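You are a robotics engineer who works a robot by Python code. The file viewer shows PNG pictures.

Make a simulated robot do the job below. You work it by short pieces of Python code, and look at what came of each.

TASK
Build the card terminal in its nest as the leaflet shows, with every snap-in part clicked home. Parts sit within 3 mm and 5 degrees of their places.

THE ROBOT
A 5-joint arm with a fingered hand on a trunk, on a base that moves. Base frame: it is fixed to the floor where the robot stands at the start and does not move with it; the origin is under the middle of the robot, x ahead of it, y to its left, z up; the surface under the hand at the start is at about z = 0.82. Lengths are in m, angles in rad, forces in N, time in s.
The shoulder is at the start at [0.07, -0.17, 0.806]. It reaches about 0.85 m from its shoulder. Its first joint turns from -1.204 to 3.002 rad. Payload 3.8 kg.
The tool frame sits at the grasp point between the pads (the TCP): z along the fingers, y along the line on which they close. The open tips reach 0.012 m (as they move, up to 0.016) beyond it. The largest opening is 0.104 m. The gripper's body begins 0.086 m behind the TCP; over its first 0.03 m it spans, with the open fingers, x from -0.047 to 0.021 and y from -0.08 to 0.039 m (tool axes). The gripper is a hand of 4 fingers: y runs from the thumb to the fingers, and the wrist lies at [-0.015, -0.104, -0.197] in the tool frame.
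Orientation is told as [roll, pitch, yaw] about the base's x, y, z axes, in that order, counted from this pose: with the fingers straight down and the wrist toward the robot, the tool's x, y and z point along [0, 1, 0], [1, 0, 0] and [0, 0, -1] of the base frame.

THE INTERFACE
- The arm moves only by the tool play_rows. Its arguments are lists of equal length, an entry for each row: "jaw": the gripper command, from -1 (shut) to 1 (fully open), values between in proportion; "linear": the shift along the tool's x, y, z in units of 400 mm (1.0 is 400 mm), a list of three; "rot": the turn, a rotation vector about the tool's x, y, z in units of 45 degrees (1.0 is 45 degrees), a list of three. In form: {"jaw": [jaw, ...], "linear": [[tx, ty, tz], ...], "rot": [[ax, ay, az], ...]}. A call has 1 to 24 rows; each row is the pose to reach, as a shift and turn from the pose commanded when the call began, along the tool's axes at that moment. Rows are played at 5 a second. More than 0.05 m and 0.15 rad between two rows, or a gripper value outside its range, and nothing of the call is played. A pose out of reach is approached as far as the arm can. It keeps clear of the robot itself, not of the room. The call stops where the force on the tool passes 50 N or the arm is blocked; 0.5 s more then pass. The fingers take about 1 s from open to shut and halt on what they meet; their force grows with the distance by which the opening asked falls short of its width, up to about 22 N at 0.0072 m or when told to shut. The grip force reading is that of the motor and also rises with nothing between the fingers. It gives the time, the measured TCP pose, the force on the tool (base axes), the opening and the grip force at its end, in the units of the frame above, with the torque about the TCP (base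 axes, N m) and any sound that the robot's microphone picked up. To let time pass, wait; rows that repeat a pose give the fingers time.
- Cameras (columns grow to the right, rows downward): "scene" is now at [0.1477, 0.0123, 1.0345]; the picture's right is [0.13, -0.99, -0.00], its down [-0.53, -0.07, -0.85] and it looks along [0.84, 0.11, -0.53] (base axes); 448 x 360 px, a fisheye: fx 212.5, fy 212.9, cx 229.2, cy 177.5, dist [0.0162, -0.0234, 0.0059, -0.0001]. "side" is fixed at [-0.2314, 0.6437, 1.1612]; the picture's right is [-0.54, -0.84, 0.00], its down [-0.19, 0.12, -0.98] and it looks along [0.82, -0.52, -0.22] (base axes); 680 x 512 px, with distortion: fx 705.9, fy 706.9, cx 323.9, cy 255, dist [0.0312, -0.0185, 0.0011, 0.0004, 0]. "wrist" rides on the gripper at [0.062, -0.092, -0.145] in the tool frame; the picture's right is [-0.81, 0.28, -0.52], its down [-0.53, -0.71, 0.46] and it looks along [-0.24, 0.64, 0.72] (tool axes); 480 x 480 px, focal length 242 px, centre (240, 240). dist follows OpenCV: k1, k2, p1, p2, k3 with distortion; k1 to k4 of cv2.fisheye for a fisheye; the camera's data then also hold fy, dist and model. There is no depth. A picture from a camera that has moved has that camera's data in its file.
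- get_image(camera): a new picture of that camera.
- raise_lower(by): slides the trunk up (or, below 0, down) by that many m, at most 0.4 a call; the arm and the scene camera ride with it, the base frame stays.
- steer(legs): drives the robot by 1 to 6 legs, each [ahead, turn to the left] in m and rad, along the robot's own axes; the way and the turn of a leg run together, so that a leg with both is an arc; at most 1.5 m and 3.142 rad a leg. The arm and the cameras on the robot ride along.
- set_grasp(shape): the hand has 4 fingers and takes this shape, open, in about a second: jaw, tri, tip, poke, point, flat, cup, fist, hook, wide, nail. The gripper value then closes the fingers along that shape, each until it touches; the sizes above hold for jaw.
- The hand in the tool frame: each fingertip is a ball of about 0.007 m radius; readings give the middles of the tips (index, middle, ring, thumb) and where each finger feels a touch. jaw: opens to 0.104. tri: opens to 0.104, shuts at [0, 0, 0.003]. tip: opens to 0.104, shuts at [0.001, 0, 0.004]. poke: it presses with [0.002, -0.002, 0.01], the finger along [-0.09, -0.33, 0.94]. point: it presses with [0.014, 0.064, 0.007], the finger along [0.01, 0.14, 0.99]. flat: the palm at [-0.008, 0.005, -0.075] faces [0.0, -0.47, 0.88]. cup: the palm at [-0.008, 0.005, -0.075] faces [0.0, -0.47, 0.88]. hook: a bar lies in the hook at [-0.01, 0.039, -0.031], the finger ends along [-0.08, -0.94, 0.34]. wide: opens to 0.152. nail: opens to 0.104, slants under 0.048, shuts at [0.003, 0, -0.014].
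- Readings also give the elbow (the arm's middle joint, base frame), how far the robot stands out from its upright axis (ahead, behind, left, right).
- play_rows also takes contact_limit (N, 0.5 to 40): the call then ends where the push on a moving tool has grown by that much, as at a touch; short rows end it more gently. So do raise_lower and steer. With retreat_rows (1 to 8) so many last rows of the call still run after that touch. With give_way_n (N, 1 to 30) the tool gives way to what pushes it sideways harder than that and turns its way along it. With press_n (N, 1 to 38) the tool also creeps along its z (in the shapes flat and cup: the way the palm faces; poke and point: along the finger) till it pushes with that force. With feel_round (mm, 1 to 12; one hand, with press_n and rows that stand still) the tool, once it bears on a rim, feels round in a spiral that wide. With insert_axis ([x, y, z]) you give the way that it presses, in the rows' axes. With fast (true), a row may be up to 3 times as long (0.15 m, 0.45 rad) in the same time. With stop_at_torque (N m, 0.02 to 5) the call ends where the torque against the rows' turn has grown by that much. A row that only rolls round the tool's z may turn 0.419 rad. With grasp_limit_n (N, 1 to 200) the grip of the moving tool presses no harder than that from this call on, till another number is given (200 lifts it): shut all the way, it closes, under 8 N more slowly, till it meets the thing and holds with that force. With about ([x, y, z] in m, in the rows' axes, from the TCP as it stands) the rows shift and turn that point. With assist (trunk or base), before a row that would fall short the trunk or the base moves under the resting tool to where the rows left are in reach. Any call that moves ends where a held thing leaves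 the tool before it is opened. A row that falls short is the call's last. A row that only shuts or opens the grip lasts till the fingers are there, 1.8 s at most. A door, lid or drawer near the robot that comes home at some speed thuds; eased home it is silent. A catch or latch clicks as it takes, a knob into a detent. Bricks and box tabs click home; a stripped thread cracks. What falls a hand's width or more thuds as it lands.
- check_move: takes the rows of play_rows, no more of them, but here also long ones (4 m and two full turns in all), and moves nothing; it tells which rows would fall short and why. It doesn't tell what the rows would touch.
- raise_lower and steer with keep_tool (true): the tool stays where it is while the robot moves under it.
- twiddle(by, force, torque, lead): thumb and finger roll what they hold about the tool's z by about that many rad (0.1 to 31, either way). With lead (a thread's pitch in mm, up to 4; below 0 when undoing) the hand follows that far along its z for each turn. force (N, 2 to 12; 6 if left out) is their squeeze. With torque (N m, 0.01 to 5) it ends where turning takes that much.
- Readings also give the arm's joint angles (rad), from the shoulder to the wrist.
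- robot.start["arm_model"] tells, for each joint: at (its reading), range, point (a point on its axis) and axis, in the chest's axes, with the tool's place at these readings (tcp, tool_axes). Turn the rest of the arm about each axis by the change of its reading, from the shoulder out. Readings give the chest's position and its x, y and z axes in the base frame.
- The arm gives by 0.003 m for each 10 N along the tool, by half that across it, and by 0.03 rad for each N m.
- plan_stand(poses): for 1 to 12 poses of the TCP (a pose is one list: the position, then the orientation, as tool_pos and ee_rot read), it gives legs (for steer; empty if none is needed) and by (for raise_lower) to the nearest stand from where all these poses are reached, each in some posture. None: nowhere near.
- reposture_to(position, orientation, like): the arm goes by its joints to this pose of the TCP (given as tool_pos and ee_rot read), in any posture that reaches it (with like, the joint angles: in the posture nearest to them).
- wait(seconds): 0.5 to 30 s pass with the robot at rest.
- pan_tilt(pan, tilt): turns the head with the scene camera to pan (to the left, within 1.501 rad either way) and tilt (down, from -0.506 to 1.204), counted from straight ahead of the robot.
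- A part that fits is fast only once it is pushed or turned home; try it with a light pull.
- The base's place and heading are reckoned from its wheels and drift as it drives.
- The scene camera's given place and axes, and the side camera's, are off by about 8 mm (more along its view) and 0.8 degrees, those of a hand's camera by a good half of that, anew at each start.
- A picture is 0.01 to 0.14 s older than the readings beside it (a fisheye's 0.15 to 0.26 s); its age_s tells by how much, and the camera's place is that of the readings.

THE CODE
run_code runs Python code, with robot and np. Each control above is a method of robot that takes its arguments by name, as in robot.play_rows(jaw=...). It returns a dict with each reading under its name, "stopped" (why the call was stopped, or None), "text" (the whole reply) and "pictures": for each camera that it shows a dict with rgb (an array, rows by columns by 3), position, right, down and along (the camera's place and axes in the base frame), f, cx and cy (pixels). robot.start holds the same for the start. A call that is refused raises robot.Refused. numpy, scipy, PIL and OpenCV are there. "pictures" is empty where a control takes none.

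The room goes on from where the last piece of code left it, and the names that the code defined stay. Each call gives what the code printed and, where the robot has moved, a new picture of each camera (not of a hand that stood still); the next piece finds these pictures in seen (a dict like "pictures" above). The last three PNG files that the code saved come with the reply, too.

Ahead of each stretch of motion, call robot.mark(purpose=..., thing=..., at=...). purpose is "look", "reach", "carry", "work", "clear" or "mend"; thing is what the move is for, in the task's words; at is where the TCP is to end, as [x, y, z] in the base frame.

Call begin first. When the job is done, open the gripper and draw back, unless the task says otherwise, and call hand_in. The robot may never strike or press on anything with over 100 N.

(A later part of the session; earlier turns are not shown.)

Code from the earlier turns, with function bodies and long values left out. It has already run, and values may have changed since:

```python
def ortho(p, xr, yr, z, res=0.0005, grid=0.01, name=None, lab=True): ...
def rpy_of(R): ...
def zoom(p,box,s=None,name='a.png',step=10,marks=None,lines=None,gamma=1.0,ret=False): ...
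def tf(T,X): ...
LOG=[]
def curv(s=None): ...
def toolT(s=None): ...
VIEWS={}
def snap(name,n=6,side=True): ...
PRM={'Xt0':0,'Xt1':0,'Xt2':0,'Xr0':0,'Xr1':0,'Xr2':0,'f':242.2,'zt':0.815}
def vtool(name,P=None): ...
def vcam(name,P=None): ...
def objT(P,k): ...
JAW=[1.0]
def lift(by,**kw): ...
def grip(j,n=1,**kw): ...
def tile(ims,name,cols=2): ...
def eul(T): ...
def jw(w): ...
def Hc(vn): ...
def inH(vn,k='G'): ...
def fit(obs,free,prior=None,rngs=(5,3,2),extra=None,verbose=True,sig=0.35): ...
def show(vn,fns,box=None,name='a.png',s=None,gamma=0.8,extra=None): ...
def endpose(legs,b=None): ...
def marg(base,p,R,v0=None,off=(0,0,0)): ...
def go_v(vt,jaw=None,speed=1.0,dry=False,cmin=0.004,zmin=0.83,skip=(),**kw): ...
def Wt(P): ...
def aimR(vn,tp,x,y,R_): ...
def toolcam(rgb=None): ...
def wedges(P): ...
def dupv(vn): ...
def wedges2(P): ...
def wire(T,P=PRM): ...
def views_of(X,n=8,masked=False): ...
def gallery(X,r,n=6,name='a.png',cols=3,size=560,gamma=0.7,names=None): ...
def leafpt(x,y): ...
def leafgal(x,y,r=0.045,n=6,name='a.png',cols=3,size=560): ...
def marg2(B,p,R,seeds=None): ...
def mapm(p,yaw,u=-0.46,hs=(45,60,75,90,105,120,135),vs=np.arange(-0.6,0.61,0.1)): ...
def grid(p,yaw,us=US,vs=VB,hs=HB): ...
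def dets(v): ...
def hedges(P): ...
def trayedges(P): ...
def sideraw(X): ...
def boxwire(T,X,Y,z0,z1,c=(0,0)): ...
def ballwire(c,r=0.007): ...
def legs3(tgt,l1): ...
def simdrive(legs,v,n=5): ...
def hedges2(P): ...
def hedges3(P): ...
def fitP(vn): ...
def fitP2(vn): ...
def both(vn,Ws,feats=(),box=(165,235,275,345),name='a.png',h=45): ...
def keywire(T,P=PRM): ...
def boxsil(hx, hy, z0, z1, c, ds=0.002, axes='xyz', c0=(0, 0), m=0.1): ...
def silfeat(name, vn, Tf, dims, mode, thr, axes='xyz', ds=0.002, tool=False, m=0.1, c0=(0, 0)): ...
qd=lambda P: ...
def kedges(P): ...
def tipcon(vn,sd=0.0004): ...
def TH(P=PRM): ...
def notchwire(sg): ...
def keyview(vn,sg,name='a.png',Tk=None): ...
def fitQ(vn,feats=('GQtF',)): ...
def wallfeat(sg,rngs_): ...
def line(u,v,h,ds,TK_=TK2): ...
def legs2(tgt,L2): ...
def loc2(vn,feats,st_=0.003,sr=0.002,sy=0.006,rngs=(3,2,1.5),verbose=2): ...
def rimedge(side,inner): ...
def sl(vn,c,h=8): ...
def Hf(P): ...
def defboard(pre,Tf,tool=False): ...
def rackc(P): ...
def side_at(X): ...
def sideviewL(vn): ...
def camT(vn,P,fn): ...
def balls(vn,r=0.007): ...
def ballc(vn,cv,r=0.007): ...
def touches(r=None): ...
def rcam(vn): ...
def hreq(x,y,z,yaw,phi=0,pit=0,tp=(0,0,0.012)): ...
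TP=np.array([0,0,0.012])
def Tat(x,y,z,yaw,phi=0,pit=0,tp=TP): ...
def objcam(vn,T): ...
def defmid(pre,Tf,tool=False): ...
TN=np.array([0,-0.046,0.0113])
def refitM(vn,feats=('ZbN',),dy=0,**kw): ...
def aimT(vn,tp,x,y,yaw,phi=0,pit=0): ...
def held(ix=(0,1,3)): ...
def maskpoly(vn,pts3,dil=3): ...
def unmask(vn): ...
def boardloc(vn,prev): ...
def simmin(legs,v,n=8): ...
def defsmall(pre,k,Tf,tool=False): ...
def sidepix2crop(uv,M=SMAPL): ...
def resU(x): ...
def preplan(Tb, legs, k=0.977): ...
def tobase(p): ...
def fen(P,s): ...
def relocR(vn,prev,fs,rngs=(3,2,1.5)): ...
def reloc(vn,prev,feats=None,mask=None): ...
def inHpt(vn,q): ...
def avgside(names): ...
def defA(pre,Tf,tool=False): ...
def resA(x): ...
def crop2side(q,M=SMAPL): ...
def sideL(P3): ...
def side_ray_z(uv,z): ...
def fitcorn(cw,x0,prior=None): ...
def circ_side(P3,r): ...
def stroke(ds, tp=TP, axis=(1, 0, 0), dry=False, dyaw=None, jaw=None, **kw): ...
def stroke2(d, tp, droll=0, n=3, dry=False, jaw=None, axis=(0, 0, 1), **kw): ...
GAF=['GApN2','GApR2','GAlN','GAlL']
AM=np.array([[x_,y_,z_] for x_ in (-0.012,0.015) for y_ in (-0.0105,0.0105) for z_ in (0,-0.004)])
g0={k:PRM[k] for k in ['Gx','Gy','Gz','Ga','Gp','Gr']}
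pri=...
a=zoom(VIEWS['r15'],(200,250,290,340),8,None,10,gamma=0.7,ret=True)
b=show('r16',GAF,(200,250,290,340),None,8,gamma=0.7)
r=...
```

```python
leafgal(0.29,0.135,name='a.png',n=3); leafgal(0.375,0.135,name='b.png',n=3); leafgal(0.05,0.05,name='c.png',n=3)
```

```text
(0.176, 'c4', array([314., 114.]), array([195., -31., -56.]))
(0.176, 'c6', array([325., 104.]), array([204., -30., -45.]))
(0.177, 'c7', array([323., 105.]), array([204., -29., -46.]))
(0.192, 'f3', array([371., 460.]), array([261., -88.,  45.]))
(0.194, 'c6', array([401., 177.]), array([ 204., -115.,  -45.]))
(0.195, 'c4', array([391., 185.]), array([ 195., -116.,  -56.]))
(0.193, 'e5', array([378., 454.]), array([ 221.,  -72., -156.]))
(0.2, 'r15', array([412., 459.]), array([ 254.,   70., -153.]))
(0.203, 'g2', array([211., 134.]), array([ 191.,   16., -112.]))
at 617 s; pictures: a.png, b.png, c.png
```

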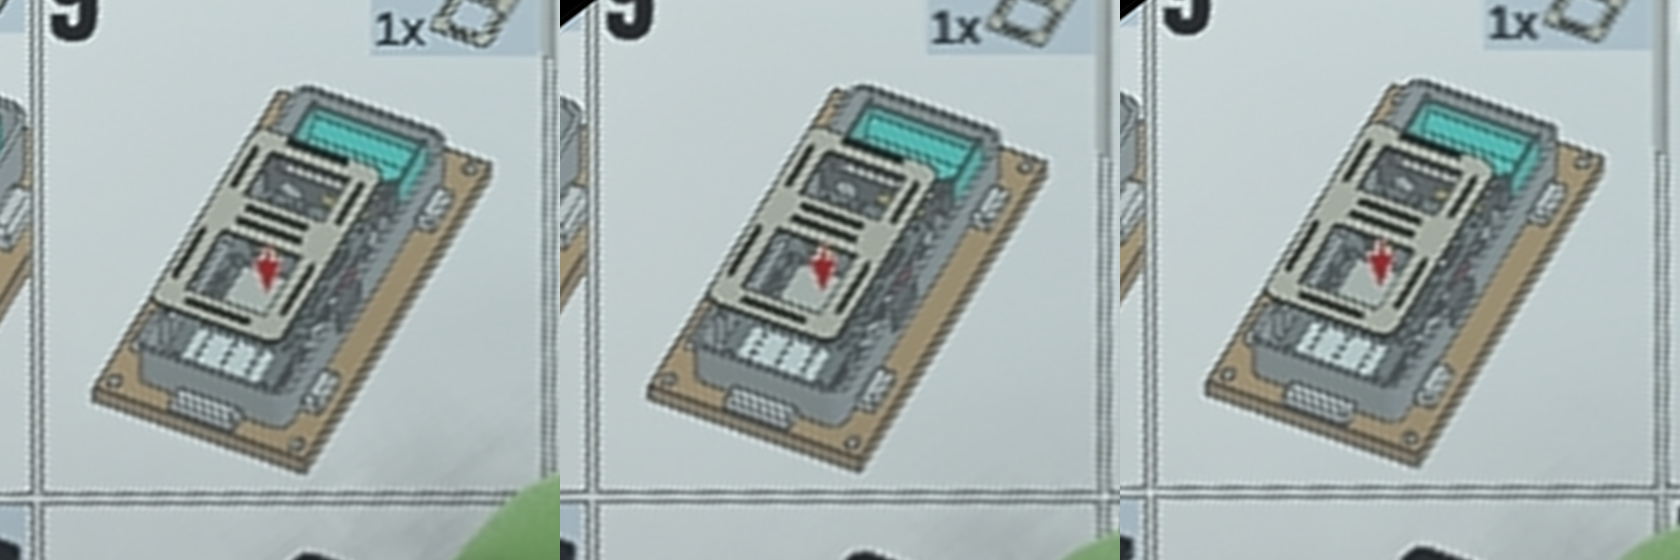

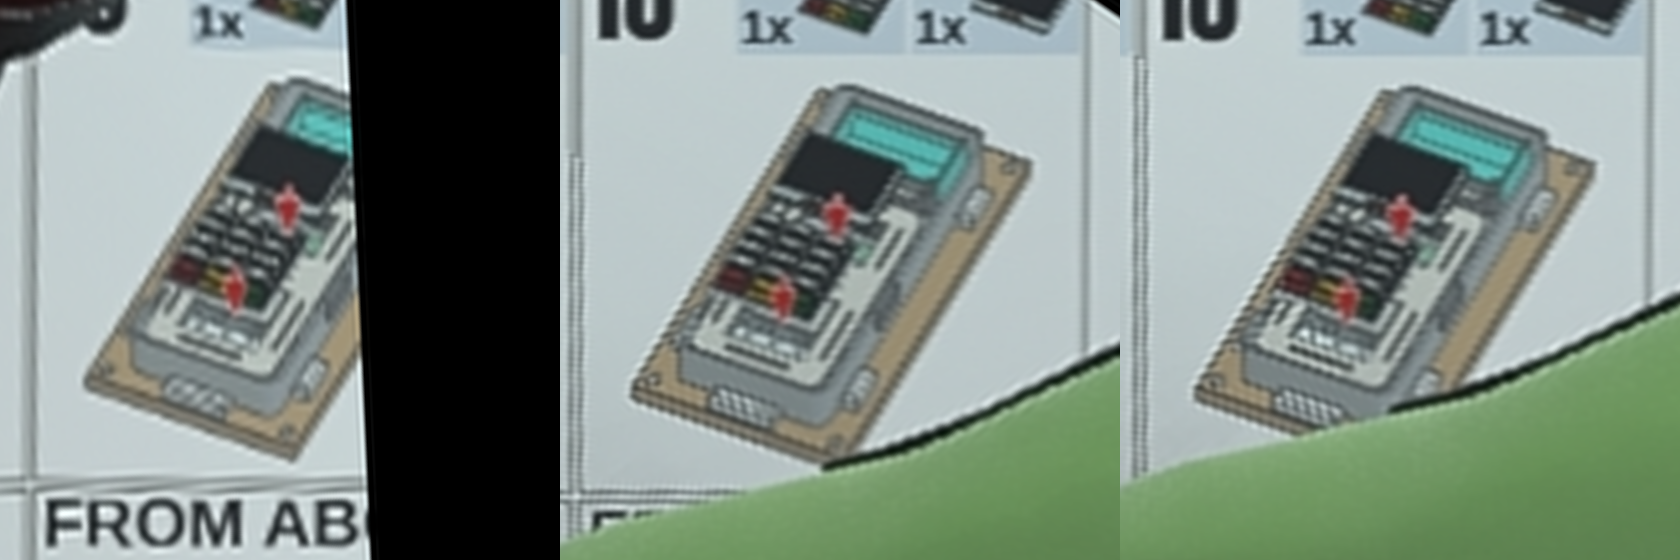

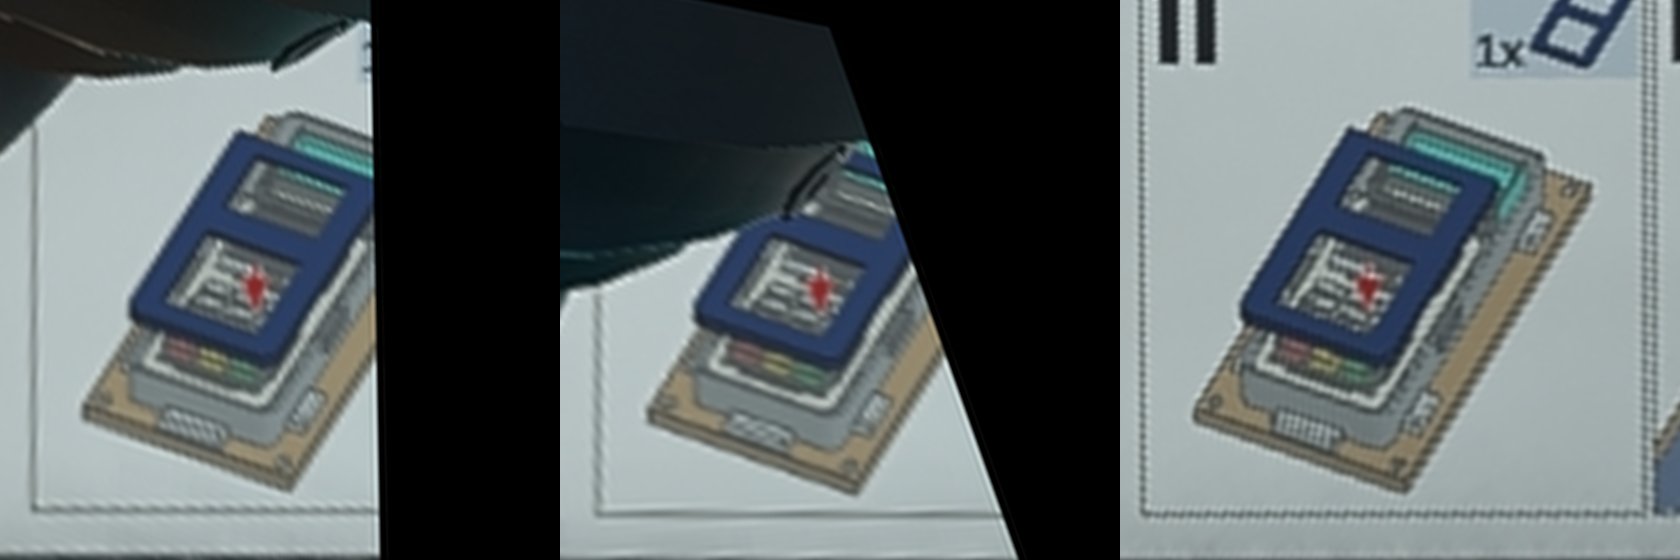

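```python
gallery(np.array([0.1486,0.2888,0.831]),0.075,n=6,name='a.png')
leafgal(0.375,0.05,name='b.png',n=3)
```

```text
(0.124, 'm22', array([150., 455.]), array([  67.,  -23., -157.]))
(0.124, 'm25', array([166., 433.]), array([  53.,    3., -155.]))
(0.128, 'm9', array([177., 421.]), array([  54.,   14., -153.]))
(0.128, 'm10', array([177., 421.]), array([  55.,   14., -153.]))
(0.128, 'm26', array([164., 433.]), array([  53.,    3., -160.]))
(0.128, 'm27', array([164., 432.]), array([  53.,    3., -159.]))
(0.177, 'f3', array([270., 452.]), array([218., -88., -28.]))
(0.181, 'f2', array([246., 442.]), array([215., -87., -46.]))
(0.181, 'f4', array([269., 454.]), array([224., -92., -28.]))
at 617 s; pictures: a.png, b.png
```

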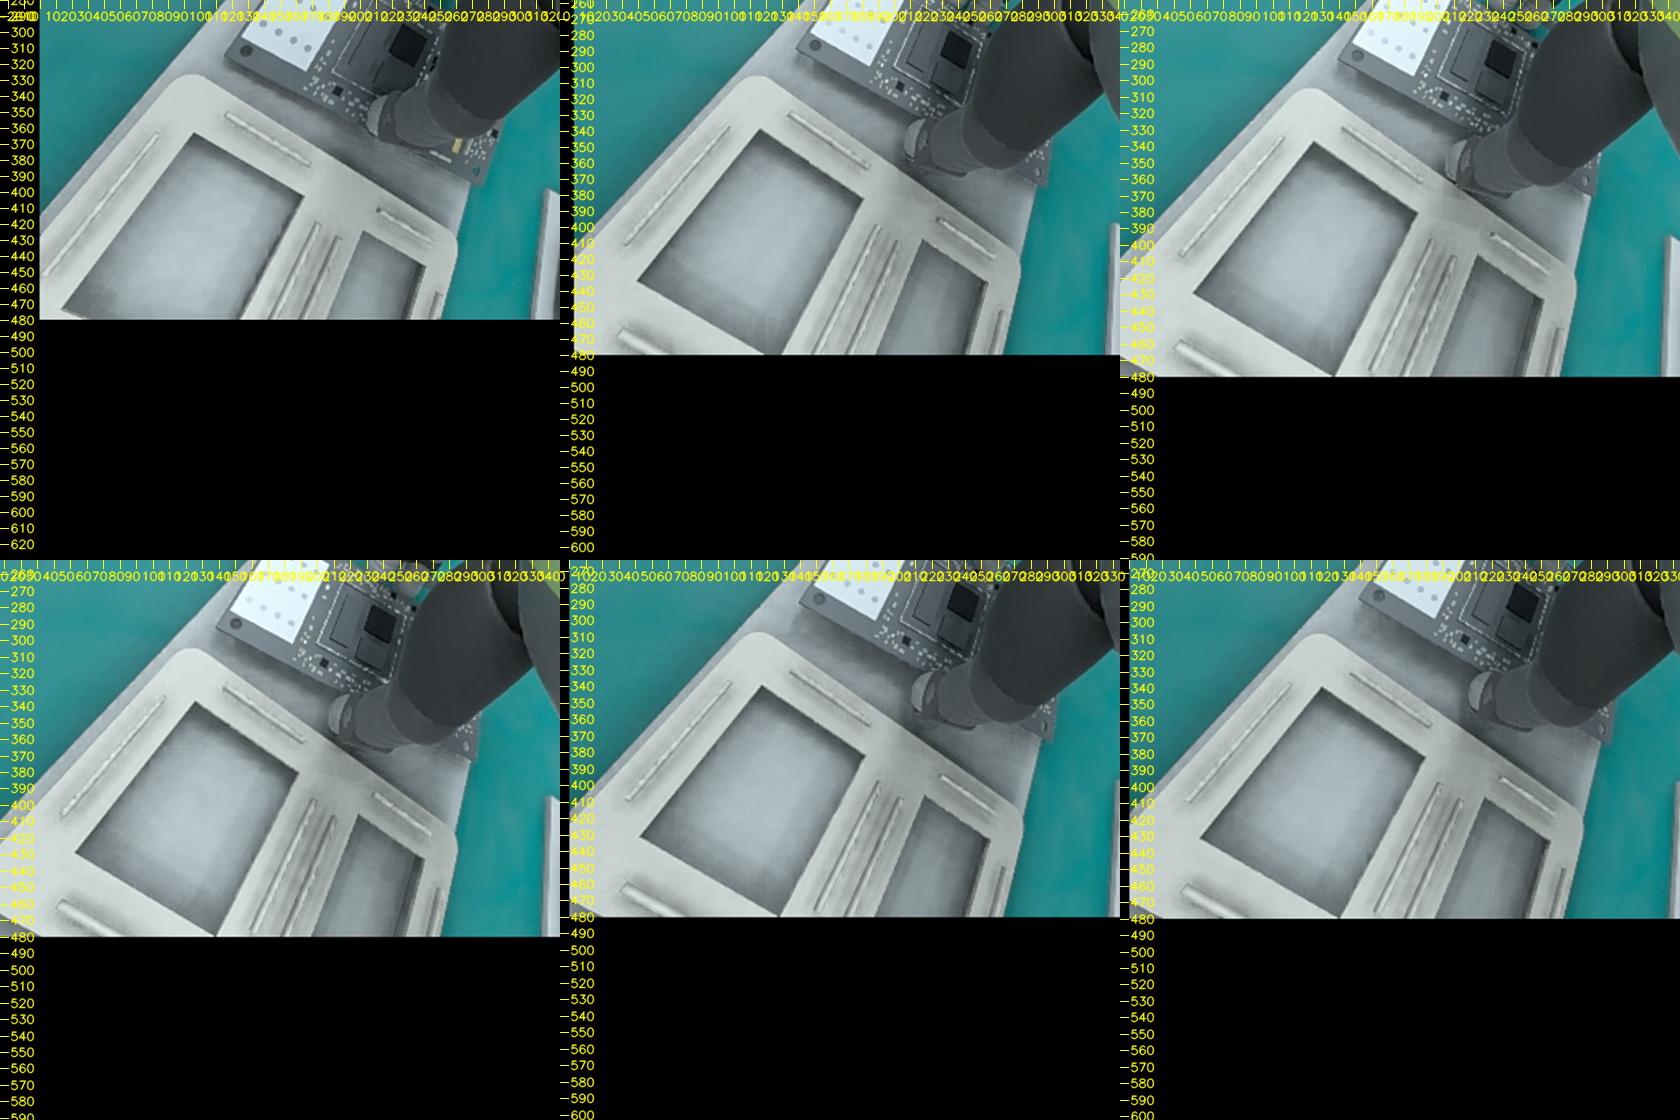

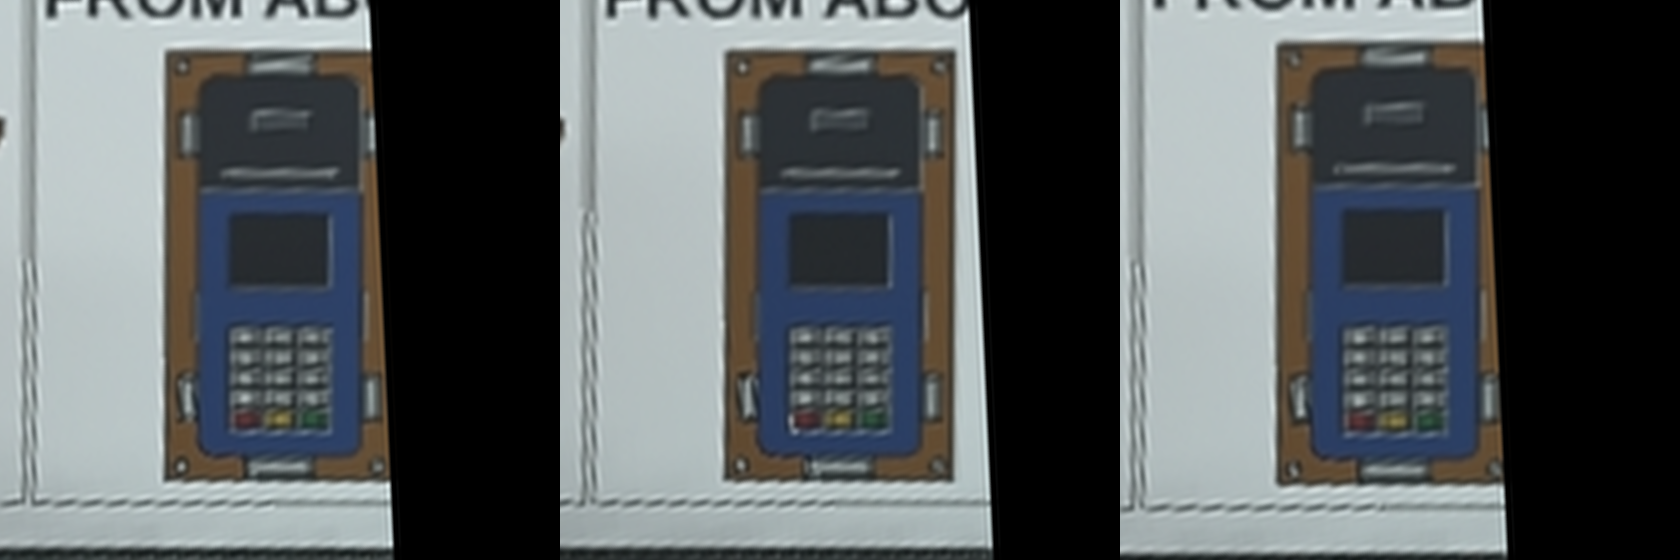

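```python
g=views_of(np.array([-0.055,-0.13,0.828]),40)
print([(a[0],a[1],a[2]) for a in g])
ims=[]
for vn in ['h3','h5','b1','c1','r13','n11']:
    try: ims.append(ortho(vcam(vn),(-0.14,0.04),(-0.20,-0.06),0.828,res=0.0003,grid=0.02))
    except Exception as e: print(vn,e)
tile(ims,'a.png',3)
```

```text
[(0.119, 'r16', array([ 23., 435.])), (0.121, 'r15', array([ 24., 434.])), (0.123, 'r14', array([ 22., 432.])), (0.127, 'r17', array([ 26., 432.])), (0.133, 'k10', array([124., 427.])), (0.14, 'r13', array([ 39., 423.])), (0.141, 'k11', array([118., 430.])), (0.142, 'k9', array([122., 424.])), (0.145, 'k6', array([121., 420.])), (0.145, 'k7', array([121., 420.])), (0.145, 'k8', array([122., 423.])), (0.146, 'k5', array([117., 423.])), (0.159, 'h9', array([ 92., 458.])), (0.162, 'i3', array([ 56., 173.])), (0.165, 'h6', array([ 94., 445.])), (0.166, 'i2', array([ 54., 180.])), (0.172, 'k12', array([109., 422.])), (0.187, 'e10', array([308., 441.])), (0.187, 'i4', array([ 54., 206.])), (0.191, 'b8', array([ 92., 160.])), (0.191, 'e7', array([305., 434.])), (0.191, 'e9', array([307., 433.])), (0.192, 'e8', array([307., 433.])), (0.194, 'i1', array([ 57., 208.])), (0.198, 'b10', array([ 90., 165.])), (0.2, 'g6', array([324., 387.])), (0.201, 'e6', array([289., 432.])), (0.201, 'g5', array([323., 387.])), (0.203, 'b9', array([ 92., 174.])), (0.211, 'g4', array([311., 385.])), (0.212, 'b7', array([ 92., 181.])), (0.218, 'e11', array([273., 434.])), (0.221, 'g7', array([299., 389.])), (0.224, 'c12', array([277., 396.])), (0.229, 'c11', array([270., 395.])), (0.233, 'c13', array([266., 394.])), (0.233, 'c16', array([336., 361.])), (0.234, 'c20', array([335., 362.])), (0.235, 'c22', array([339., 361.])), (0.236, 'c21', array([336., 357.]))]
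at 617 s; pictures: a.png
```

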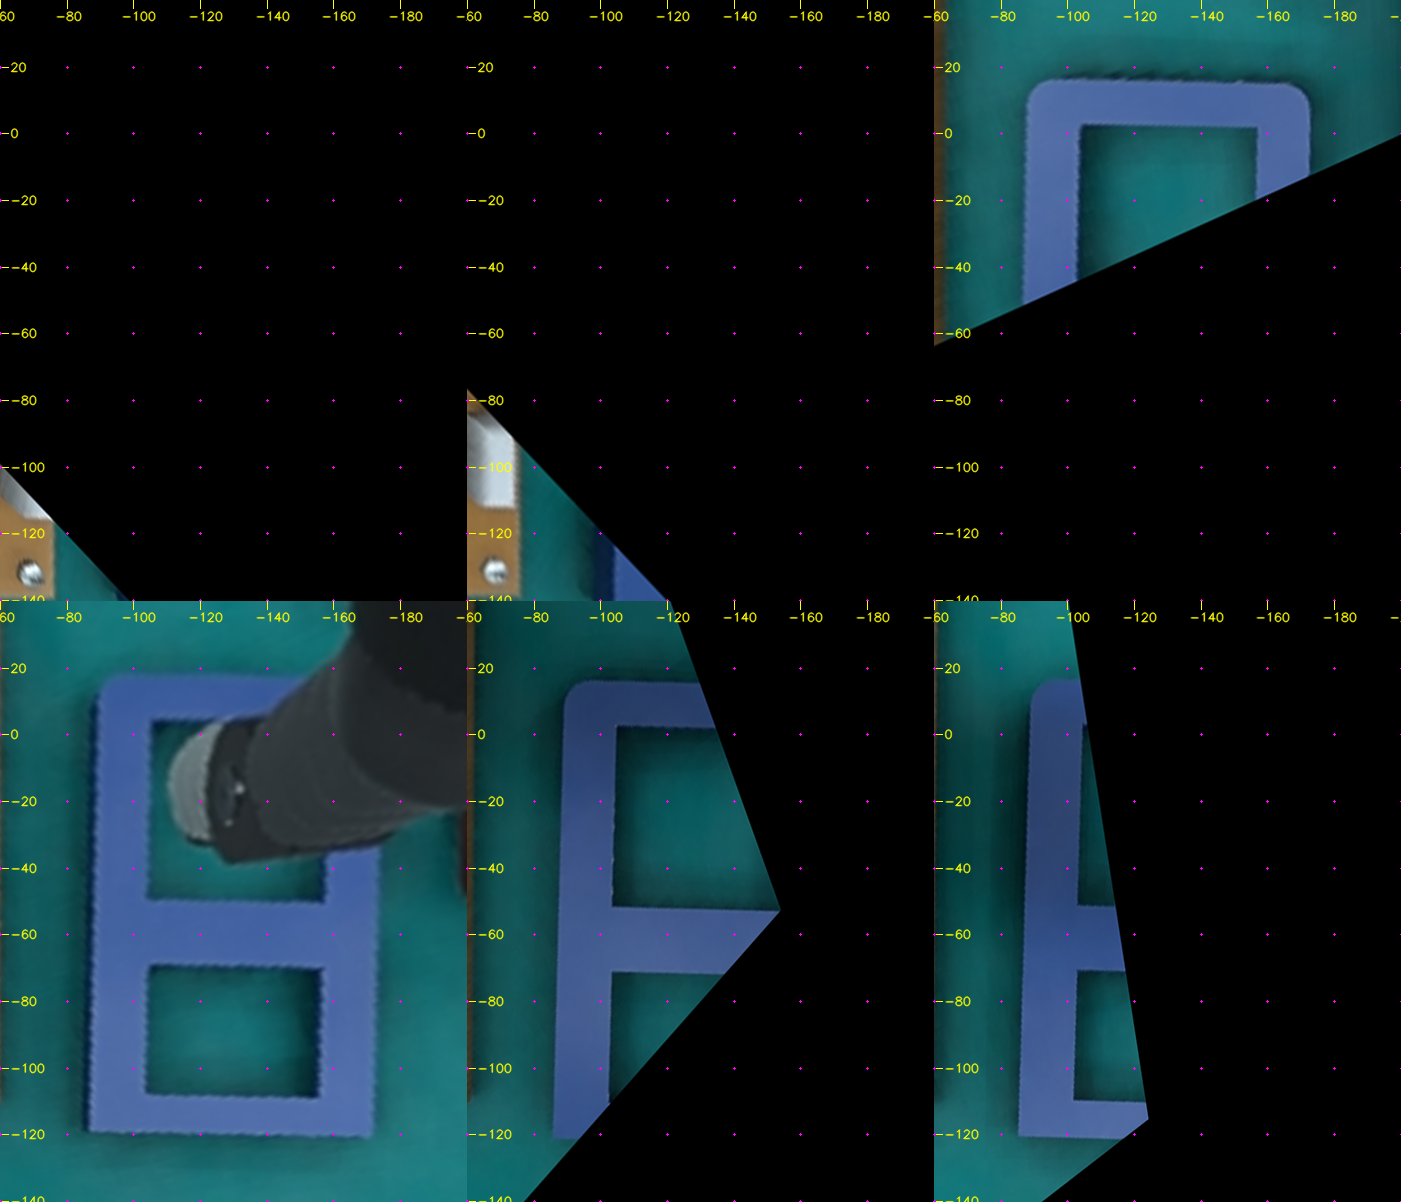

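```python
print([(k,round(float(PRM[k])*1000,2)) for k in ['Mz','ML','MW','MT','M1x','M1y','M1z','Nz','ZT','Zz'] if k in PRM])
TF=objT(PRM,'F')
g=views_of(TF[:3,3],200); print([(a[1],a[0]) for a in g])
ims=[]
for vn in ['m25','m28','r0','r11','o0','n9']:
    try: ims.append(ortho(objcam(vn,TF),(-0.075,0.075),(-0.048,0.048),0.0,res=0.00018,grid=0.01))
    except Exception as e: print(vn,e)
tile(ims,'a.png',3)
```

```text
[('Mz', 831.7), ('ML', 128.4), ('MW', 60.0), ('MT', 1.2), ('M1x', -29.44), ('M1y', 0.18), ('M1z', 15.23), ('Nz', 829.47), ('ZT', 3.0), ('Zz', 822.44)]
[('m22', 0.124), ('m25', 0.124), ('m9', 0.127), ('m10', 0.127), ('m26', 0.127), ('m27', 0.127), ('m28', 0.127), ('m5', 0.129), ('m6', 0.13), ('m7', 0.13), ('m11', 0.13), ('m12', 0.13), ('m23', 0.132), ('m24', 0.132), ('m4', 0.136), ('m8', 0.136), ('m19', 0.137), ('m21', 0.137), ('m17', 0.14), ('m18', 0.152), ('m20', 0.159), ('m3', 0.165), ('m16', 0.172), ('d4', 0.184), ('m15', 0.184), ('d5', 0.192), ('d3', 0.193), ('m14', 0.194), ('r3', 0.196), ('r4', 0.196), ('r5', 0.196), ('r6', 0.198), ('r2', 0.204), ('r7', 0.205), ('r8', 0.206), ('r9', 0.206), ('r11', 0.206), ('r10', 0.208), ('o0', 0.209), ('r12', 0.213), ('r1', 0.216), ('d2', 0.265), ('c16', 0.269), ('g8', 0.269), ('c10', 0.272), ('c20', 0.272), ('c21', 0.272), ('c22', 0.272), ('m13', 0.273), ('c18', 0.277), ('m2', 0.277), ('c15', 0.278), ('c17', 0.279), ('c19', 0.279), ('n2', 0.282), ('m1', 0.284), ('c14', 0.308), ('d6', 0.31), ('d7', 0.31), ('d0', 0.313), ('d1', 0.336), ('e5', 0.34), ('o16', 0.367), ('f7', 0.371), ('o15', 0.373), ('f6', 0.376), ('o8', 0.383), ('o18', 0.383), ('l3', 0.384), ('l4', 0.384), ('o10', 0.385), ('o12', 0.385), ('o9', 0.386), ('o11', 0.386), ('o13', 0.386), ('o7', 0.387), ('o17', 0.388), ('o14', 0.389), ('l2', 0.397), ('o19',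 0.405), ('l5', 0.407), ('l6', 0.407), ('o6', 0.407), ('b4', 0.414), ('b3', 0.415), ('b2', 0.437), ('b5', 0.438), ('k10', 0.453), ('b1', 0.517)]
at 617 s; pictures: a.png
```

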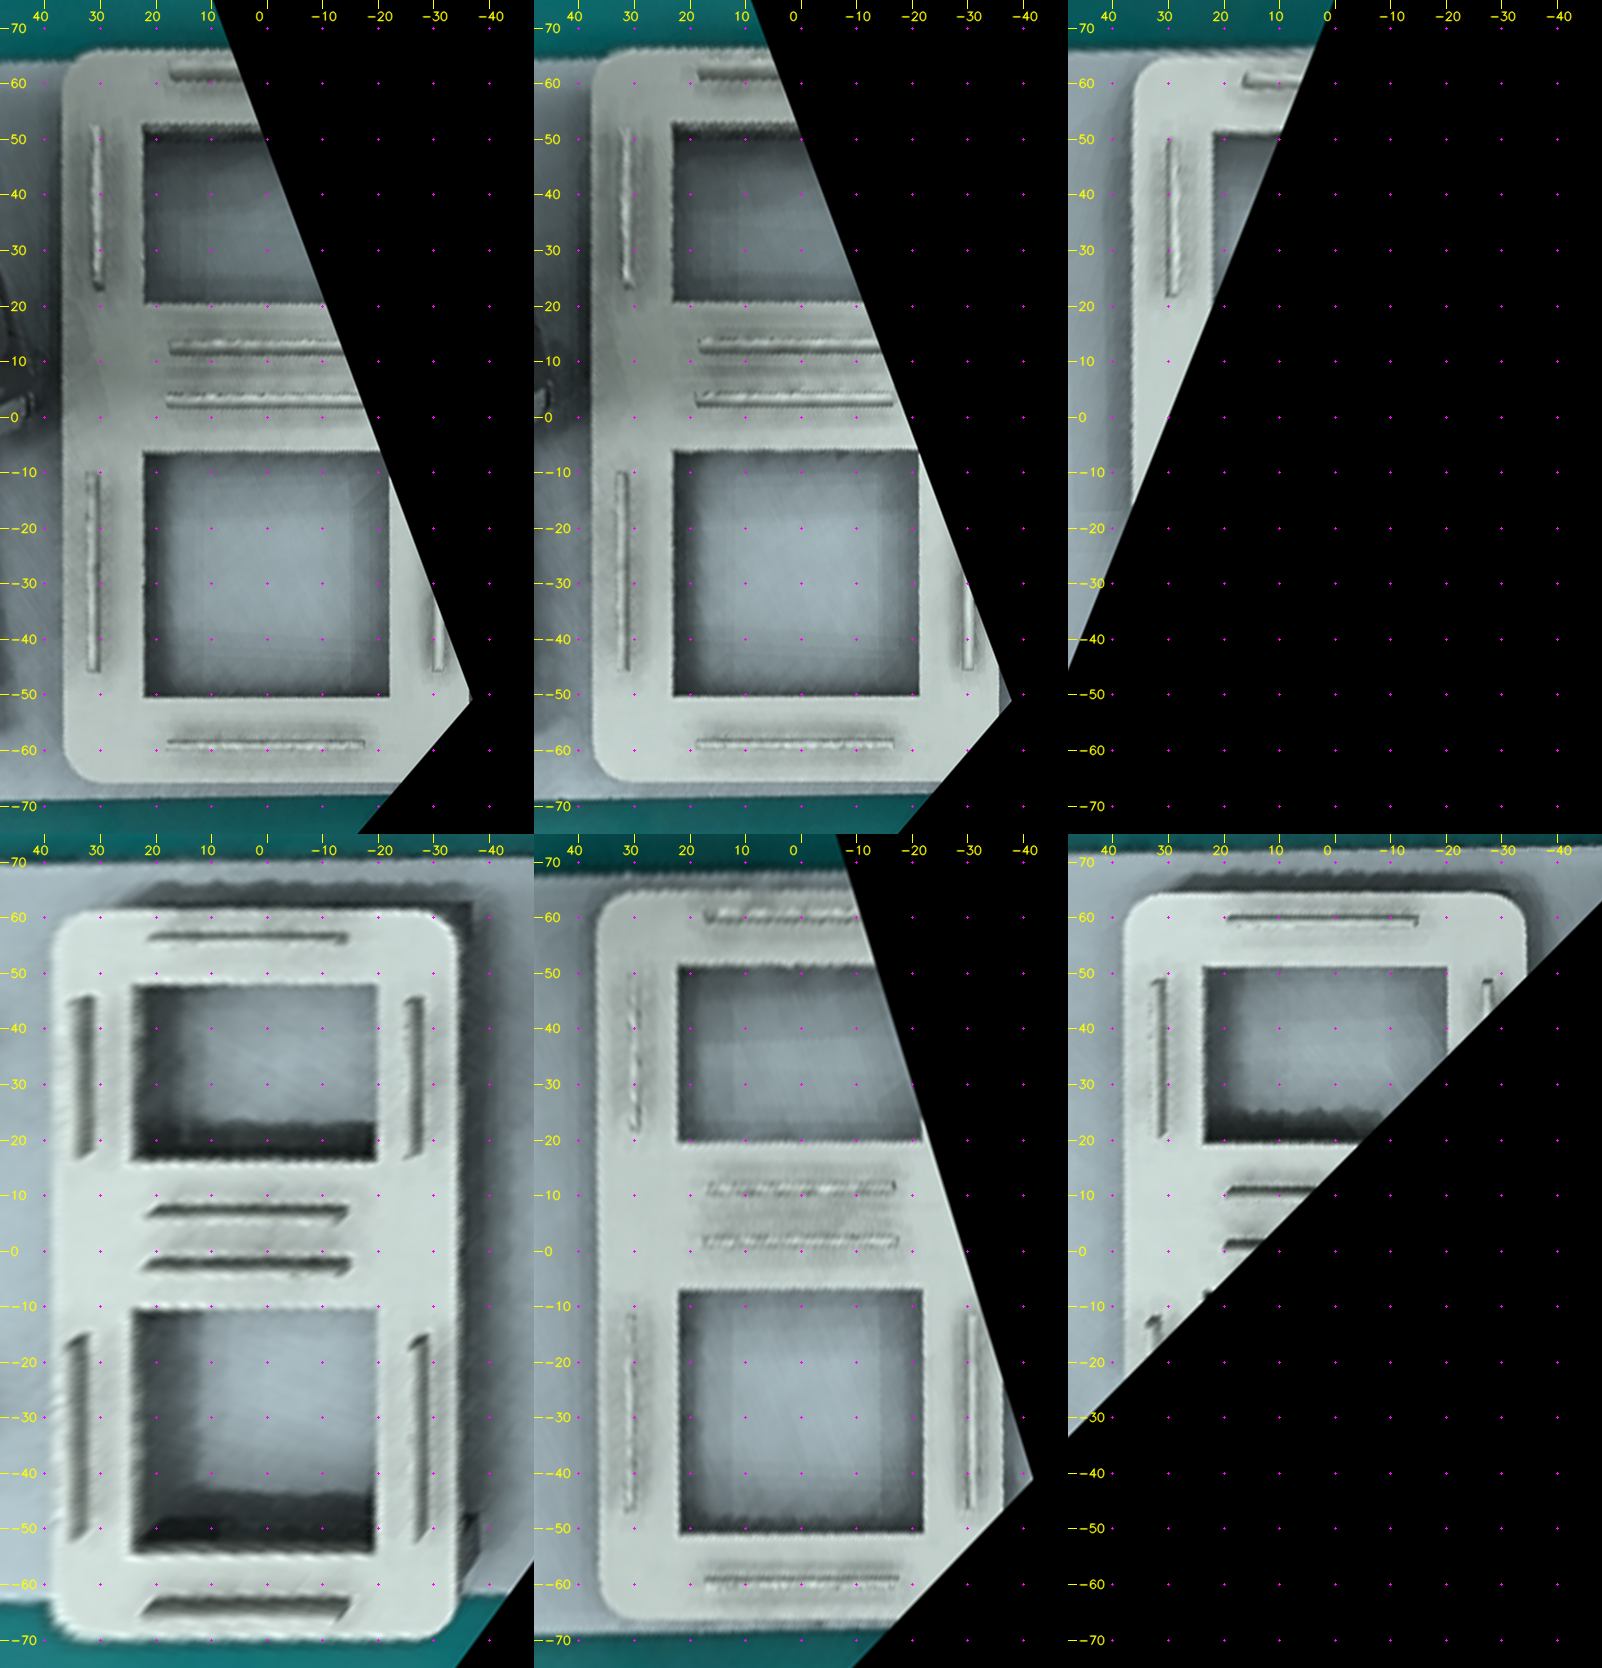

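```python
t0=VIEWS['m22']['st']['time']-5; t1=VIEWS['m33']['st']['time']+12
for tag,r in LOG:
    if t0<=r['time']<=t1:
        T=toolT(r)
        print(r['time'],tag,(np.array(r['tool_pos'])*1000).round(1),'w',r['gripper_width'],'gf',r['grip_force'],'F',r['ft_force'],r['shape'],[None if q is None else tuple(np.round(np.array(q)*1000,1)) for q in touches(r)].__repr__().replace('np.float64',''),[l for l in r['text'].split('\n') if l.startswith('heard')])
print({k:VIEWS[k]['st']['time'] for k in VIEWS if k[0]=='m' and k[-1].isdigit() and int(k[1:])>21})
```

```text
450.9 trunk [523.  466.4 851. ] w 0.0657 gf 0.0 F [-0.1, 0.6, 0.1] tri [None, None, None, None] []
453.2 rows [513.3 496.9 842.5] w 0.066 gf 0.1 F [-0.6, 0.0, -0.2] tri [None, None, None, ((1.1), (-42.0), (11.3))] []
455.1 rows [504.9 513.7 838.6] w 0.0667 gf 0.1 F [0.1, -1.7, 3.2] tri [None, None, None, ((0.8), (-41.0), (7.7))] []
456.1 rows [503.9 519.2 841.3] w 0.0652 gf 0.0 F [0.8, -0.9, 5.6] tri [None, None, None, ((3.3), (-43.7), (10.3))] []
457.7 trunk [503.6 518.4 854.6] w 0.0652 gf 0.0 F [-0.3, -0.6, 0.0] tri [None, None, None, None] []
458.8 rows [504.6 500.8 885.8] w 0.0655 gf 0.0 F [0.2, 0.1, -1.0] tri [None, None, None, None] []
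459.8 trunk [503.9 502.5 847.5] w 0.0655 gf 0.0 F [0.2, 0.4, 0.0] tri [None, None, None, None] []
461.4 trunk [504.3 502.7 836.2] w 0.0659 gf 0.1 F [0.2, -0.2, 0.8] tri [None, None, None, ((4.2), (-45.5), (11.9))] []
462.7 grip [504.3 502.4 836.3] w 0.057 gf 3.2 F [0.2, -1.3, 0.8] tri [((8.8), (28.2), (3.8)), ((-9.3), (28.8), (3.9)), None, ((2.0), (-36.9), (7.1))] []
463.2 wait [504.3 502.5 836.3] w 0.057 gf 2.9 F [0.5, -1.5, 2.5] tri [((9.4), (28.3), (4.1)), ((-8.4), (28.4), (4.1)), None, ((1.8), (-36.5), (7.2))] []
464.1 trunk [503.9 502.4 841.1] w 0.0567 gf 3.3 F [-0.3, -0.9, 0.1] tri [((9.1), (29.0), (4.8)), ((-8.9), (27.7), (4.1)), None, ((-0.3), (-30.0), (3.4))] []
464.8 grip [504.  502.4 841.1] w 0.0558 gf 5.0 F [0.5, -0.4, -0.4] tri [((9.2), (29.1), (4.2)), ((-8.7), (29.5), (3.9)), None, ((-1.6), (-30.9), (3.0))] []
465.6 wait [504.  502.5 841.2] w 0.0557 gf 5.1 F [-0.7, -0.6, 0.1] tri [((9.6), (28.6), (2.2)), ((-8.8), (28.8), (4.0)), None, ((-0.9), (-30.7), (3.0))] []
466.1 wait [504.  502.5 841.2] w 0.0548 gf 5.5 F [1.3, 0.6, 0.0] tri [((10.2), (29.0), (2.6)), ((-8.1), (28.4), (3.7)), None, ((0.6), (-30.8), (2.9))] []
466.6 wait [504.  502.4 841.1] w 0.0548 gf 5.7 F [0.7, -0.6, 0.1] tri [((9.9), (29.6), (2.6)), ((-8.3), (28.9), (3.4)), None, ((1.4), (-31.5), (3.6))] []
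467.6 wait [504.  502.4 841.1] w 0.0555 gf 5.7 F [0.7, -0.6, -0.2] tri [((9.4), (29.4), (4.6)), ((-7.7), (28.0), (3.8)), None, ((0.3), (-30.9), (3.3))] []
468.7 trunk [504.8 503.2 874.4] w 0.0555 gf 5.2 F [-0.5, -0.6, -0.6] tri [((8.8), (29.3), (3.6)), ((-8.6), (28.6), (3.8)), None, ((0.1), (-31.1), (2.7))] []
470.8 steer [359.5 177.2 875.1] w 0.0551 gf 5.1 F [0.3, -0.7, 0.4] tri [((9.1), (29.7), (3.6)), ((-8.3), (28.0), (3.7)), None, ((-0.2), (-31.4), (2.4))] []
472.1 trunk [361.4 178.3 937. ] w 0.0554 gf 5.5 F [0.3, 0.4, 0.0] tri [((9.5), (28.9), (4.5)), ((-8.9), (27.7), (4.2)), None, ((-1.1), (-30.9), (3.2))] []
476.3 rows [453.3  78.1 882.9] w 0.0551 gf 5.7 F [0.7, 0.4, -0.4] tri [((8.8), (29.9), (3.9)), ((-8.5), (27.3), (3.7)), None, ((-1.4), (-30.6), (2.6))] []
477.1 rows [452.2  80.9 889.2] w 0.0551 gf 6.2 F [0.0, 0.2, 0.3] tri [((9.0), (29.4), (4.3)), ((-8.3), (28.0), (4.3)), None, ((-0.5), (-31.1), (3.3))] []
478.7 trunk [454.9  81.7 870.7] w 0.0551 gf 5.5 F [1.0, 0.0, 0.5] tri [((8.6), (29.6), (3.8)), ((-8.5), (28.5), (3.1)), None, ((-1.0), (-31.1), (3.6))] []
479.4 rows [454.8  81.4 870.3] w 0.0551 gf 5.7 F [-0.9, 0.3, -0.2] tri [((9.0), (29.4), (3.9)), ((-9.9), (28.8), (4.0)), None, ((-1.3), (-29.9), (3.6))] []
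480.0 trunk [454.5  80.2 867.7] w 0.0546 gf 5.4 F [-0.1, -0.9, -0.5] tri [((8.3), (30.0), (4.1)), ((-8.2), (28.3), (4.0)), None, ((-0.7), (-31.1), (3.0))] []
481.3 grip [454.3  80.3 868.1] w 0.0658 gf 0.1 F [0.4, 0.2, 0.5] tri [None, None, None, None] []
481.9 trunk [454.4  82.4 870.7] w 0.0658 gf 0.0 F [-0.1, -1.3, 0.4] tri [None, None, None, None] []
484.8 grip [454.   82.2 870.3] w 0.0 gf 14.6 F [0.1, -0.2, 1.8] tri [None, None, None, None] []
486.1 trunk [454.1  81.2 860.6] w 0.0 gf 13.7 F [-0.1, 0.4, 2.3] tri [None, None, None, None] []
487.4 trunk [456.1  83.1 860.7] w 0.0 gf 14.2 F [1.5, -0.1, 4.1] tri [None, None, None, None] []
489.0 trunk [454.8  83.1 860. ] w 0.0 gf 14.4 F [-0.7, -0.6, 21.5] tri [((5.4), (2.5), (8.0)), None, None, None] []
490.4 trunk [455.9  81.8 908.1] w 0.0 gf 14.1 F [0.3, -0.1, 0.7] tri [None, None, None, None] []
491.6 trunk [455.9  82.3 955.3] w 0.0 gf 14.5 F [-0.2, -0.5, -0.2] tri [None, None, None, None] []
{'m22': 455.1, 'm23': 457.7, 'm24': 459.8, 'm25': 463.2, 'm26': 465.6, 'm27': 466.6, 'm28': 467.6, 'm29': 470.8, 'm30': 476.3, 'm31': 478.7, 'm32': 480.0, 'm33': 481.3}
at 617 s; pictures: none, as the robot has not moved
```

```python
print(eul(vtool('m25')), np.degrees(rpy_of(vtool('m25')[:3,:3])), TP, TN, TH)
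print('cur v',curv().round(3))
TF=objT(PRM,'F'); pF=tf(TF,np.array([0.001,0,0]))
Tb=Tat(pF[0],pF[1],0.885,83.5,0,0,tp=(0,-0.001,0))
for d in [0.28,0.30,0.32,0.34,0.36,0.38,0.40,0.42]:
    v=preplan(Tb,[[d,0]]); e=endpose([[d*0.977,0]])
    print(d,np.round(e,3),v.round(3),'marg %.2f'%marg(e,Tb[:3,3],Tb[:3,:3])[0],'leg %.3f'%np.hypot(e[0]+0.08,e[1]-0.39))
line(-0.619,-0.194,60.4,np.arange(0,0.45,0.05),{'mid':((0.1486,0.2888,0.836),83.5),'key':((0.10,0.21,0.84),84),'disp':((0.183,0.205,0.84),84),'hous':((-0.029,0,0.87),90),'hk':((-0.057,0,0.87),90),'hd':((0.008,0,0.87),90)})
```

```text
[157.22 377.91 836.49] mm [ 179.39    0.14 -178.28] deg [-0.1364 -0.6062 91.7256] [0.    0.    0.012] [ 0.     -0.046   0.0113] <function TH at 0x7f2afe400220>
cur v [-0.867  1.984  1.51   0.463  1.47   1.209]
0.28 [-0.484  0.044 60.417] [-0.804  2.154  1.541  0.317  1.845  1.163] marg 0.41 leg 0.532
0.3 [-0.474  0.061 60.417] [-0.824  2.095  1.588  0.258  1.784  1.188] marg 0.46 leg 0.514
0.32 [-0.465  0.078 60.417] [-0.842  2.036  1.629  0.209  1.722  1.212] marg 0.46 leg 0.495
0.34 [-0.455  0.095 60.417] [-0.86   1.976  1.663  0.168  1.66   1.232] marg 0.45 leg 0.477
0.36 [-0.445  0.112 60.417] [-0.877  1.916  1.691  0.133  1.598  1.252] marg 0.45 leg 0.459
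0.38 [-0.436  0.129 60.417] [-0.894  1.855  1.714  0.105  1.535  1.27 ] marg 0.45 leg 0.441
0.4 [-0.426  0.146 60.417] [-0.91   1.793  1.732  0.083  1.471  1.286] marg 0.45 leg 0.424
0.42 [-0.416  0.163 60.417] [-0.925  1.731  1.746  0.066  1.408  1.302] marg 0.44 leg 0.406
line -0.619 -0.194 60.4        mid        key       disp       hous         hk         hd
 0.00 (-0.62,-0.19) leg 0.79      -           -           -       0.45 h1.22  0.46 h1.23  0.44 h1.20
 0.05 (-0.59,-0.15) leg 0.75      -           -           -       0.45 h1.27  0.45 h1.27  0.44 h1.25
 0.10 (-0.57,-0.11) leg 0.70      -           -           -       0.44 h1.31  0.44 h1.31  0.44 h1.29
 0.15 (-0.54,-0.06) leg 0.65      -       0.31 h1.07      -       0.37 h1.34  0.35 h1.34  0.40 h1.33
 0.20 (-0.52,-0.02) leg 0.60      -       0.46 h1.14  0.35 h1.06  0.28 h1.37  0.25 h1.37  0.32 h1.36
 0.25 (-0.50,0.02) leg 0.55  0.34 h1.08  0.45 h1.20  0.42 h1.15  0.20 h1.39  0.16 h1.40  0.24 h1.38
 0.30 (-0.47,0.07) leg 0.51  0.46 h1.15  0.45 h1.24  0.43 h1.20  0.12 h1.41  0.08 h1.41  0.17 h1.40
 0.35 (-0.45,0.11) leg 0.46  0.45 h1.20  0.44 h1.28  0.43 h1.25  0.04 h1.43      -       0.09 h1.42
 0.40 (-0.42,0.15) leg 0.42  0.44 h1.25  0.40 h1.32  0.43 h1.29      -           -       0.02 h1.43
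at 617 s; pictures: none, as the robot has not moved
```

```python
v=preplan(Tb,[[0.34,0]])
robot.mark(purpose="reach",thing="midframe",at=tobase([pF[0],pF[1],0.836]))
r=lift(v[5]-curv()[5]); snap('r18')
go_v(v,dry=True); print(simmin([[0.34,0]],v))
```

```text
t 618.3 stop None | tcp [ -0.5 -14.6 896.1] rpy [-0.06  0.52 97.38] | F [-0.4, 0.2, 0.3] M [-0.02, 0.0, 0.0] | w 0.0099 gf 0.1 | base [-619.2 -193.9] 60.41 chest 1.2312
rows 2 z min 0.8840 max 0.8891 end 0.8840 (0.0256, 'housing', 0) every row is in reach
((0.031, 'housing', 10), np.float64(0.3), [[0.01, 0.04], [0.09, 0.19]])
at 618 s; pictures: scene, wrist, side
```

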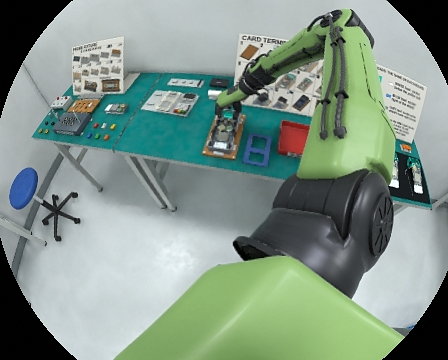

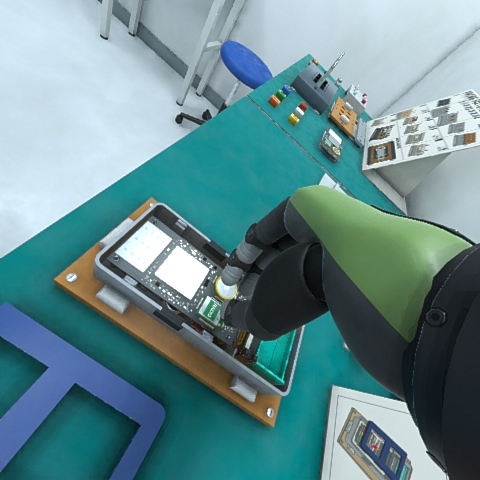

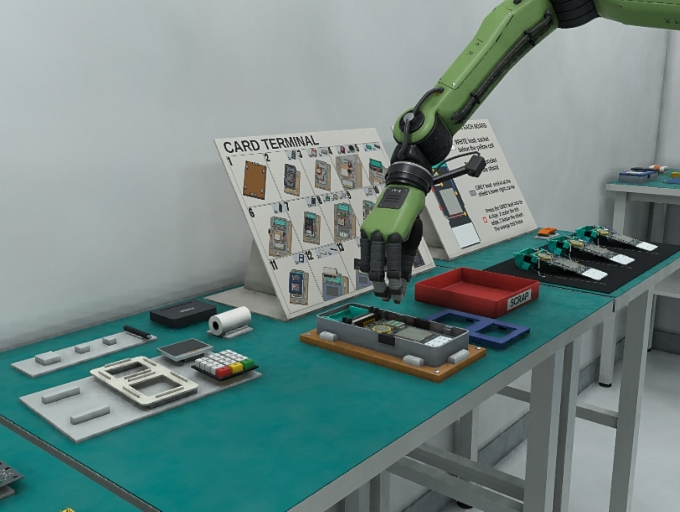

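```python
r=go_v(v,jaw=jw(0.080),speed=0.5); snap('r19')
reloc('r18','r17') if 'r17.t0' in PRM else reloc('r18','r16')
reloc('r19','r18')
a=ortho(Hc('r18'),(-0.03,0.04),(-0.04,0.04),0.0205,res=0.0001,grid=0.01); b=ortho(Hc('r19'),(-0.03,0.04),(-0.04,0.04),0.0205,res=0.0001,grid=0.01)
tile([a,b],'a.png')
```

```text
rows 5 z min 0.8840 max 0.8938 end 0.8840 (0.0256, 'housing', 0) every row is in reach
t 619.8 stop None | tcp [-13.3   1.3 883.5] rpy [ 0.34  0.11 83.51] | F [0.2, -0.6, 0.3] M [0.01, -0.02, 0.03] | w 0.0805 gf 0.1 | base [-619.1 -193.9] 60.41 chest 1.2312
   >> joints allow a turn about the tool's z of: [0.0, 0.0]
r18:rLi 10/33 0.39 | r18:rLo 10/33 0.21 | r18:rRi 33/33 0.20 | r18:rRo 33/33 0.23 | r18:rNi 18/18 0.54 | r18:rNo 10/18 0.23 | r18:rFi 17/18 0.22 | r18:rFo 17/18 0.31 | r18:M1pad 48/48 0.23
r18.t0=1.50(0.16)  r18.t1=0.59(0.10)  r18.t2=0.06(0.18)  r18.r0=-0.12(0.10)  r18.r1=0.10(0.10)  r18.r2=-0.34(0.07)
r19:rLi 14/33 0.25 | r19:rLo 15/33 0.21 | r19:rRi 28/33 0.23 | r19:rRo 26/33 0.22 | r19:rNi 18/18 0.33 | r19:rNo 18/18 0.15 | r19:rFi 14/18 0.30 | r19:rFo 14/18 0.35 | r19:M1pad 48/48 0.16
r19.t0=-0.12(0.08)  r19.t1=0.15(0.09)  r19.t2=1.45(0.19)  r19.r0=-0.10(0.10)  r19.r1=0.14(0.09)  r19.r2=-0.46(0.05)
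at 620 s; pictures: scene, wrist, side, a.png
```

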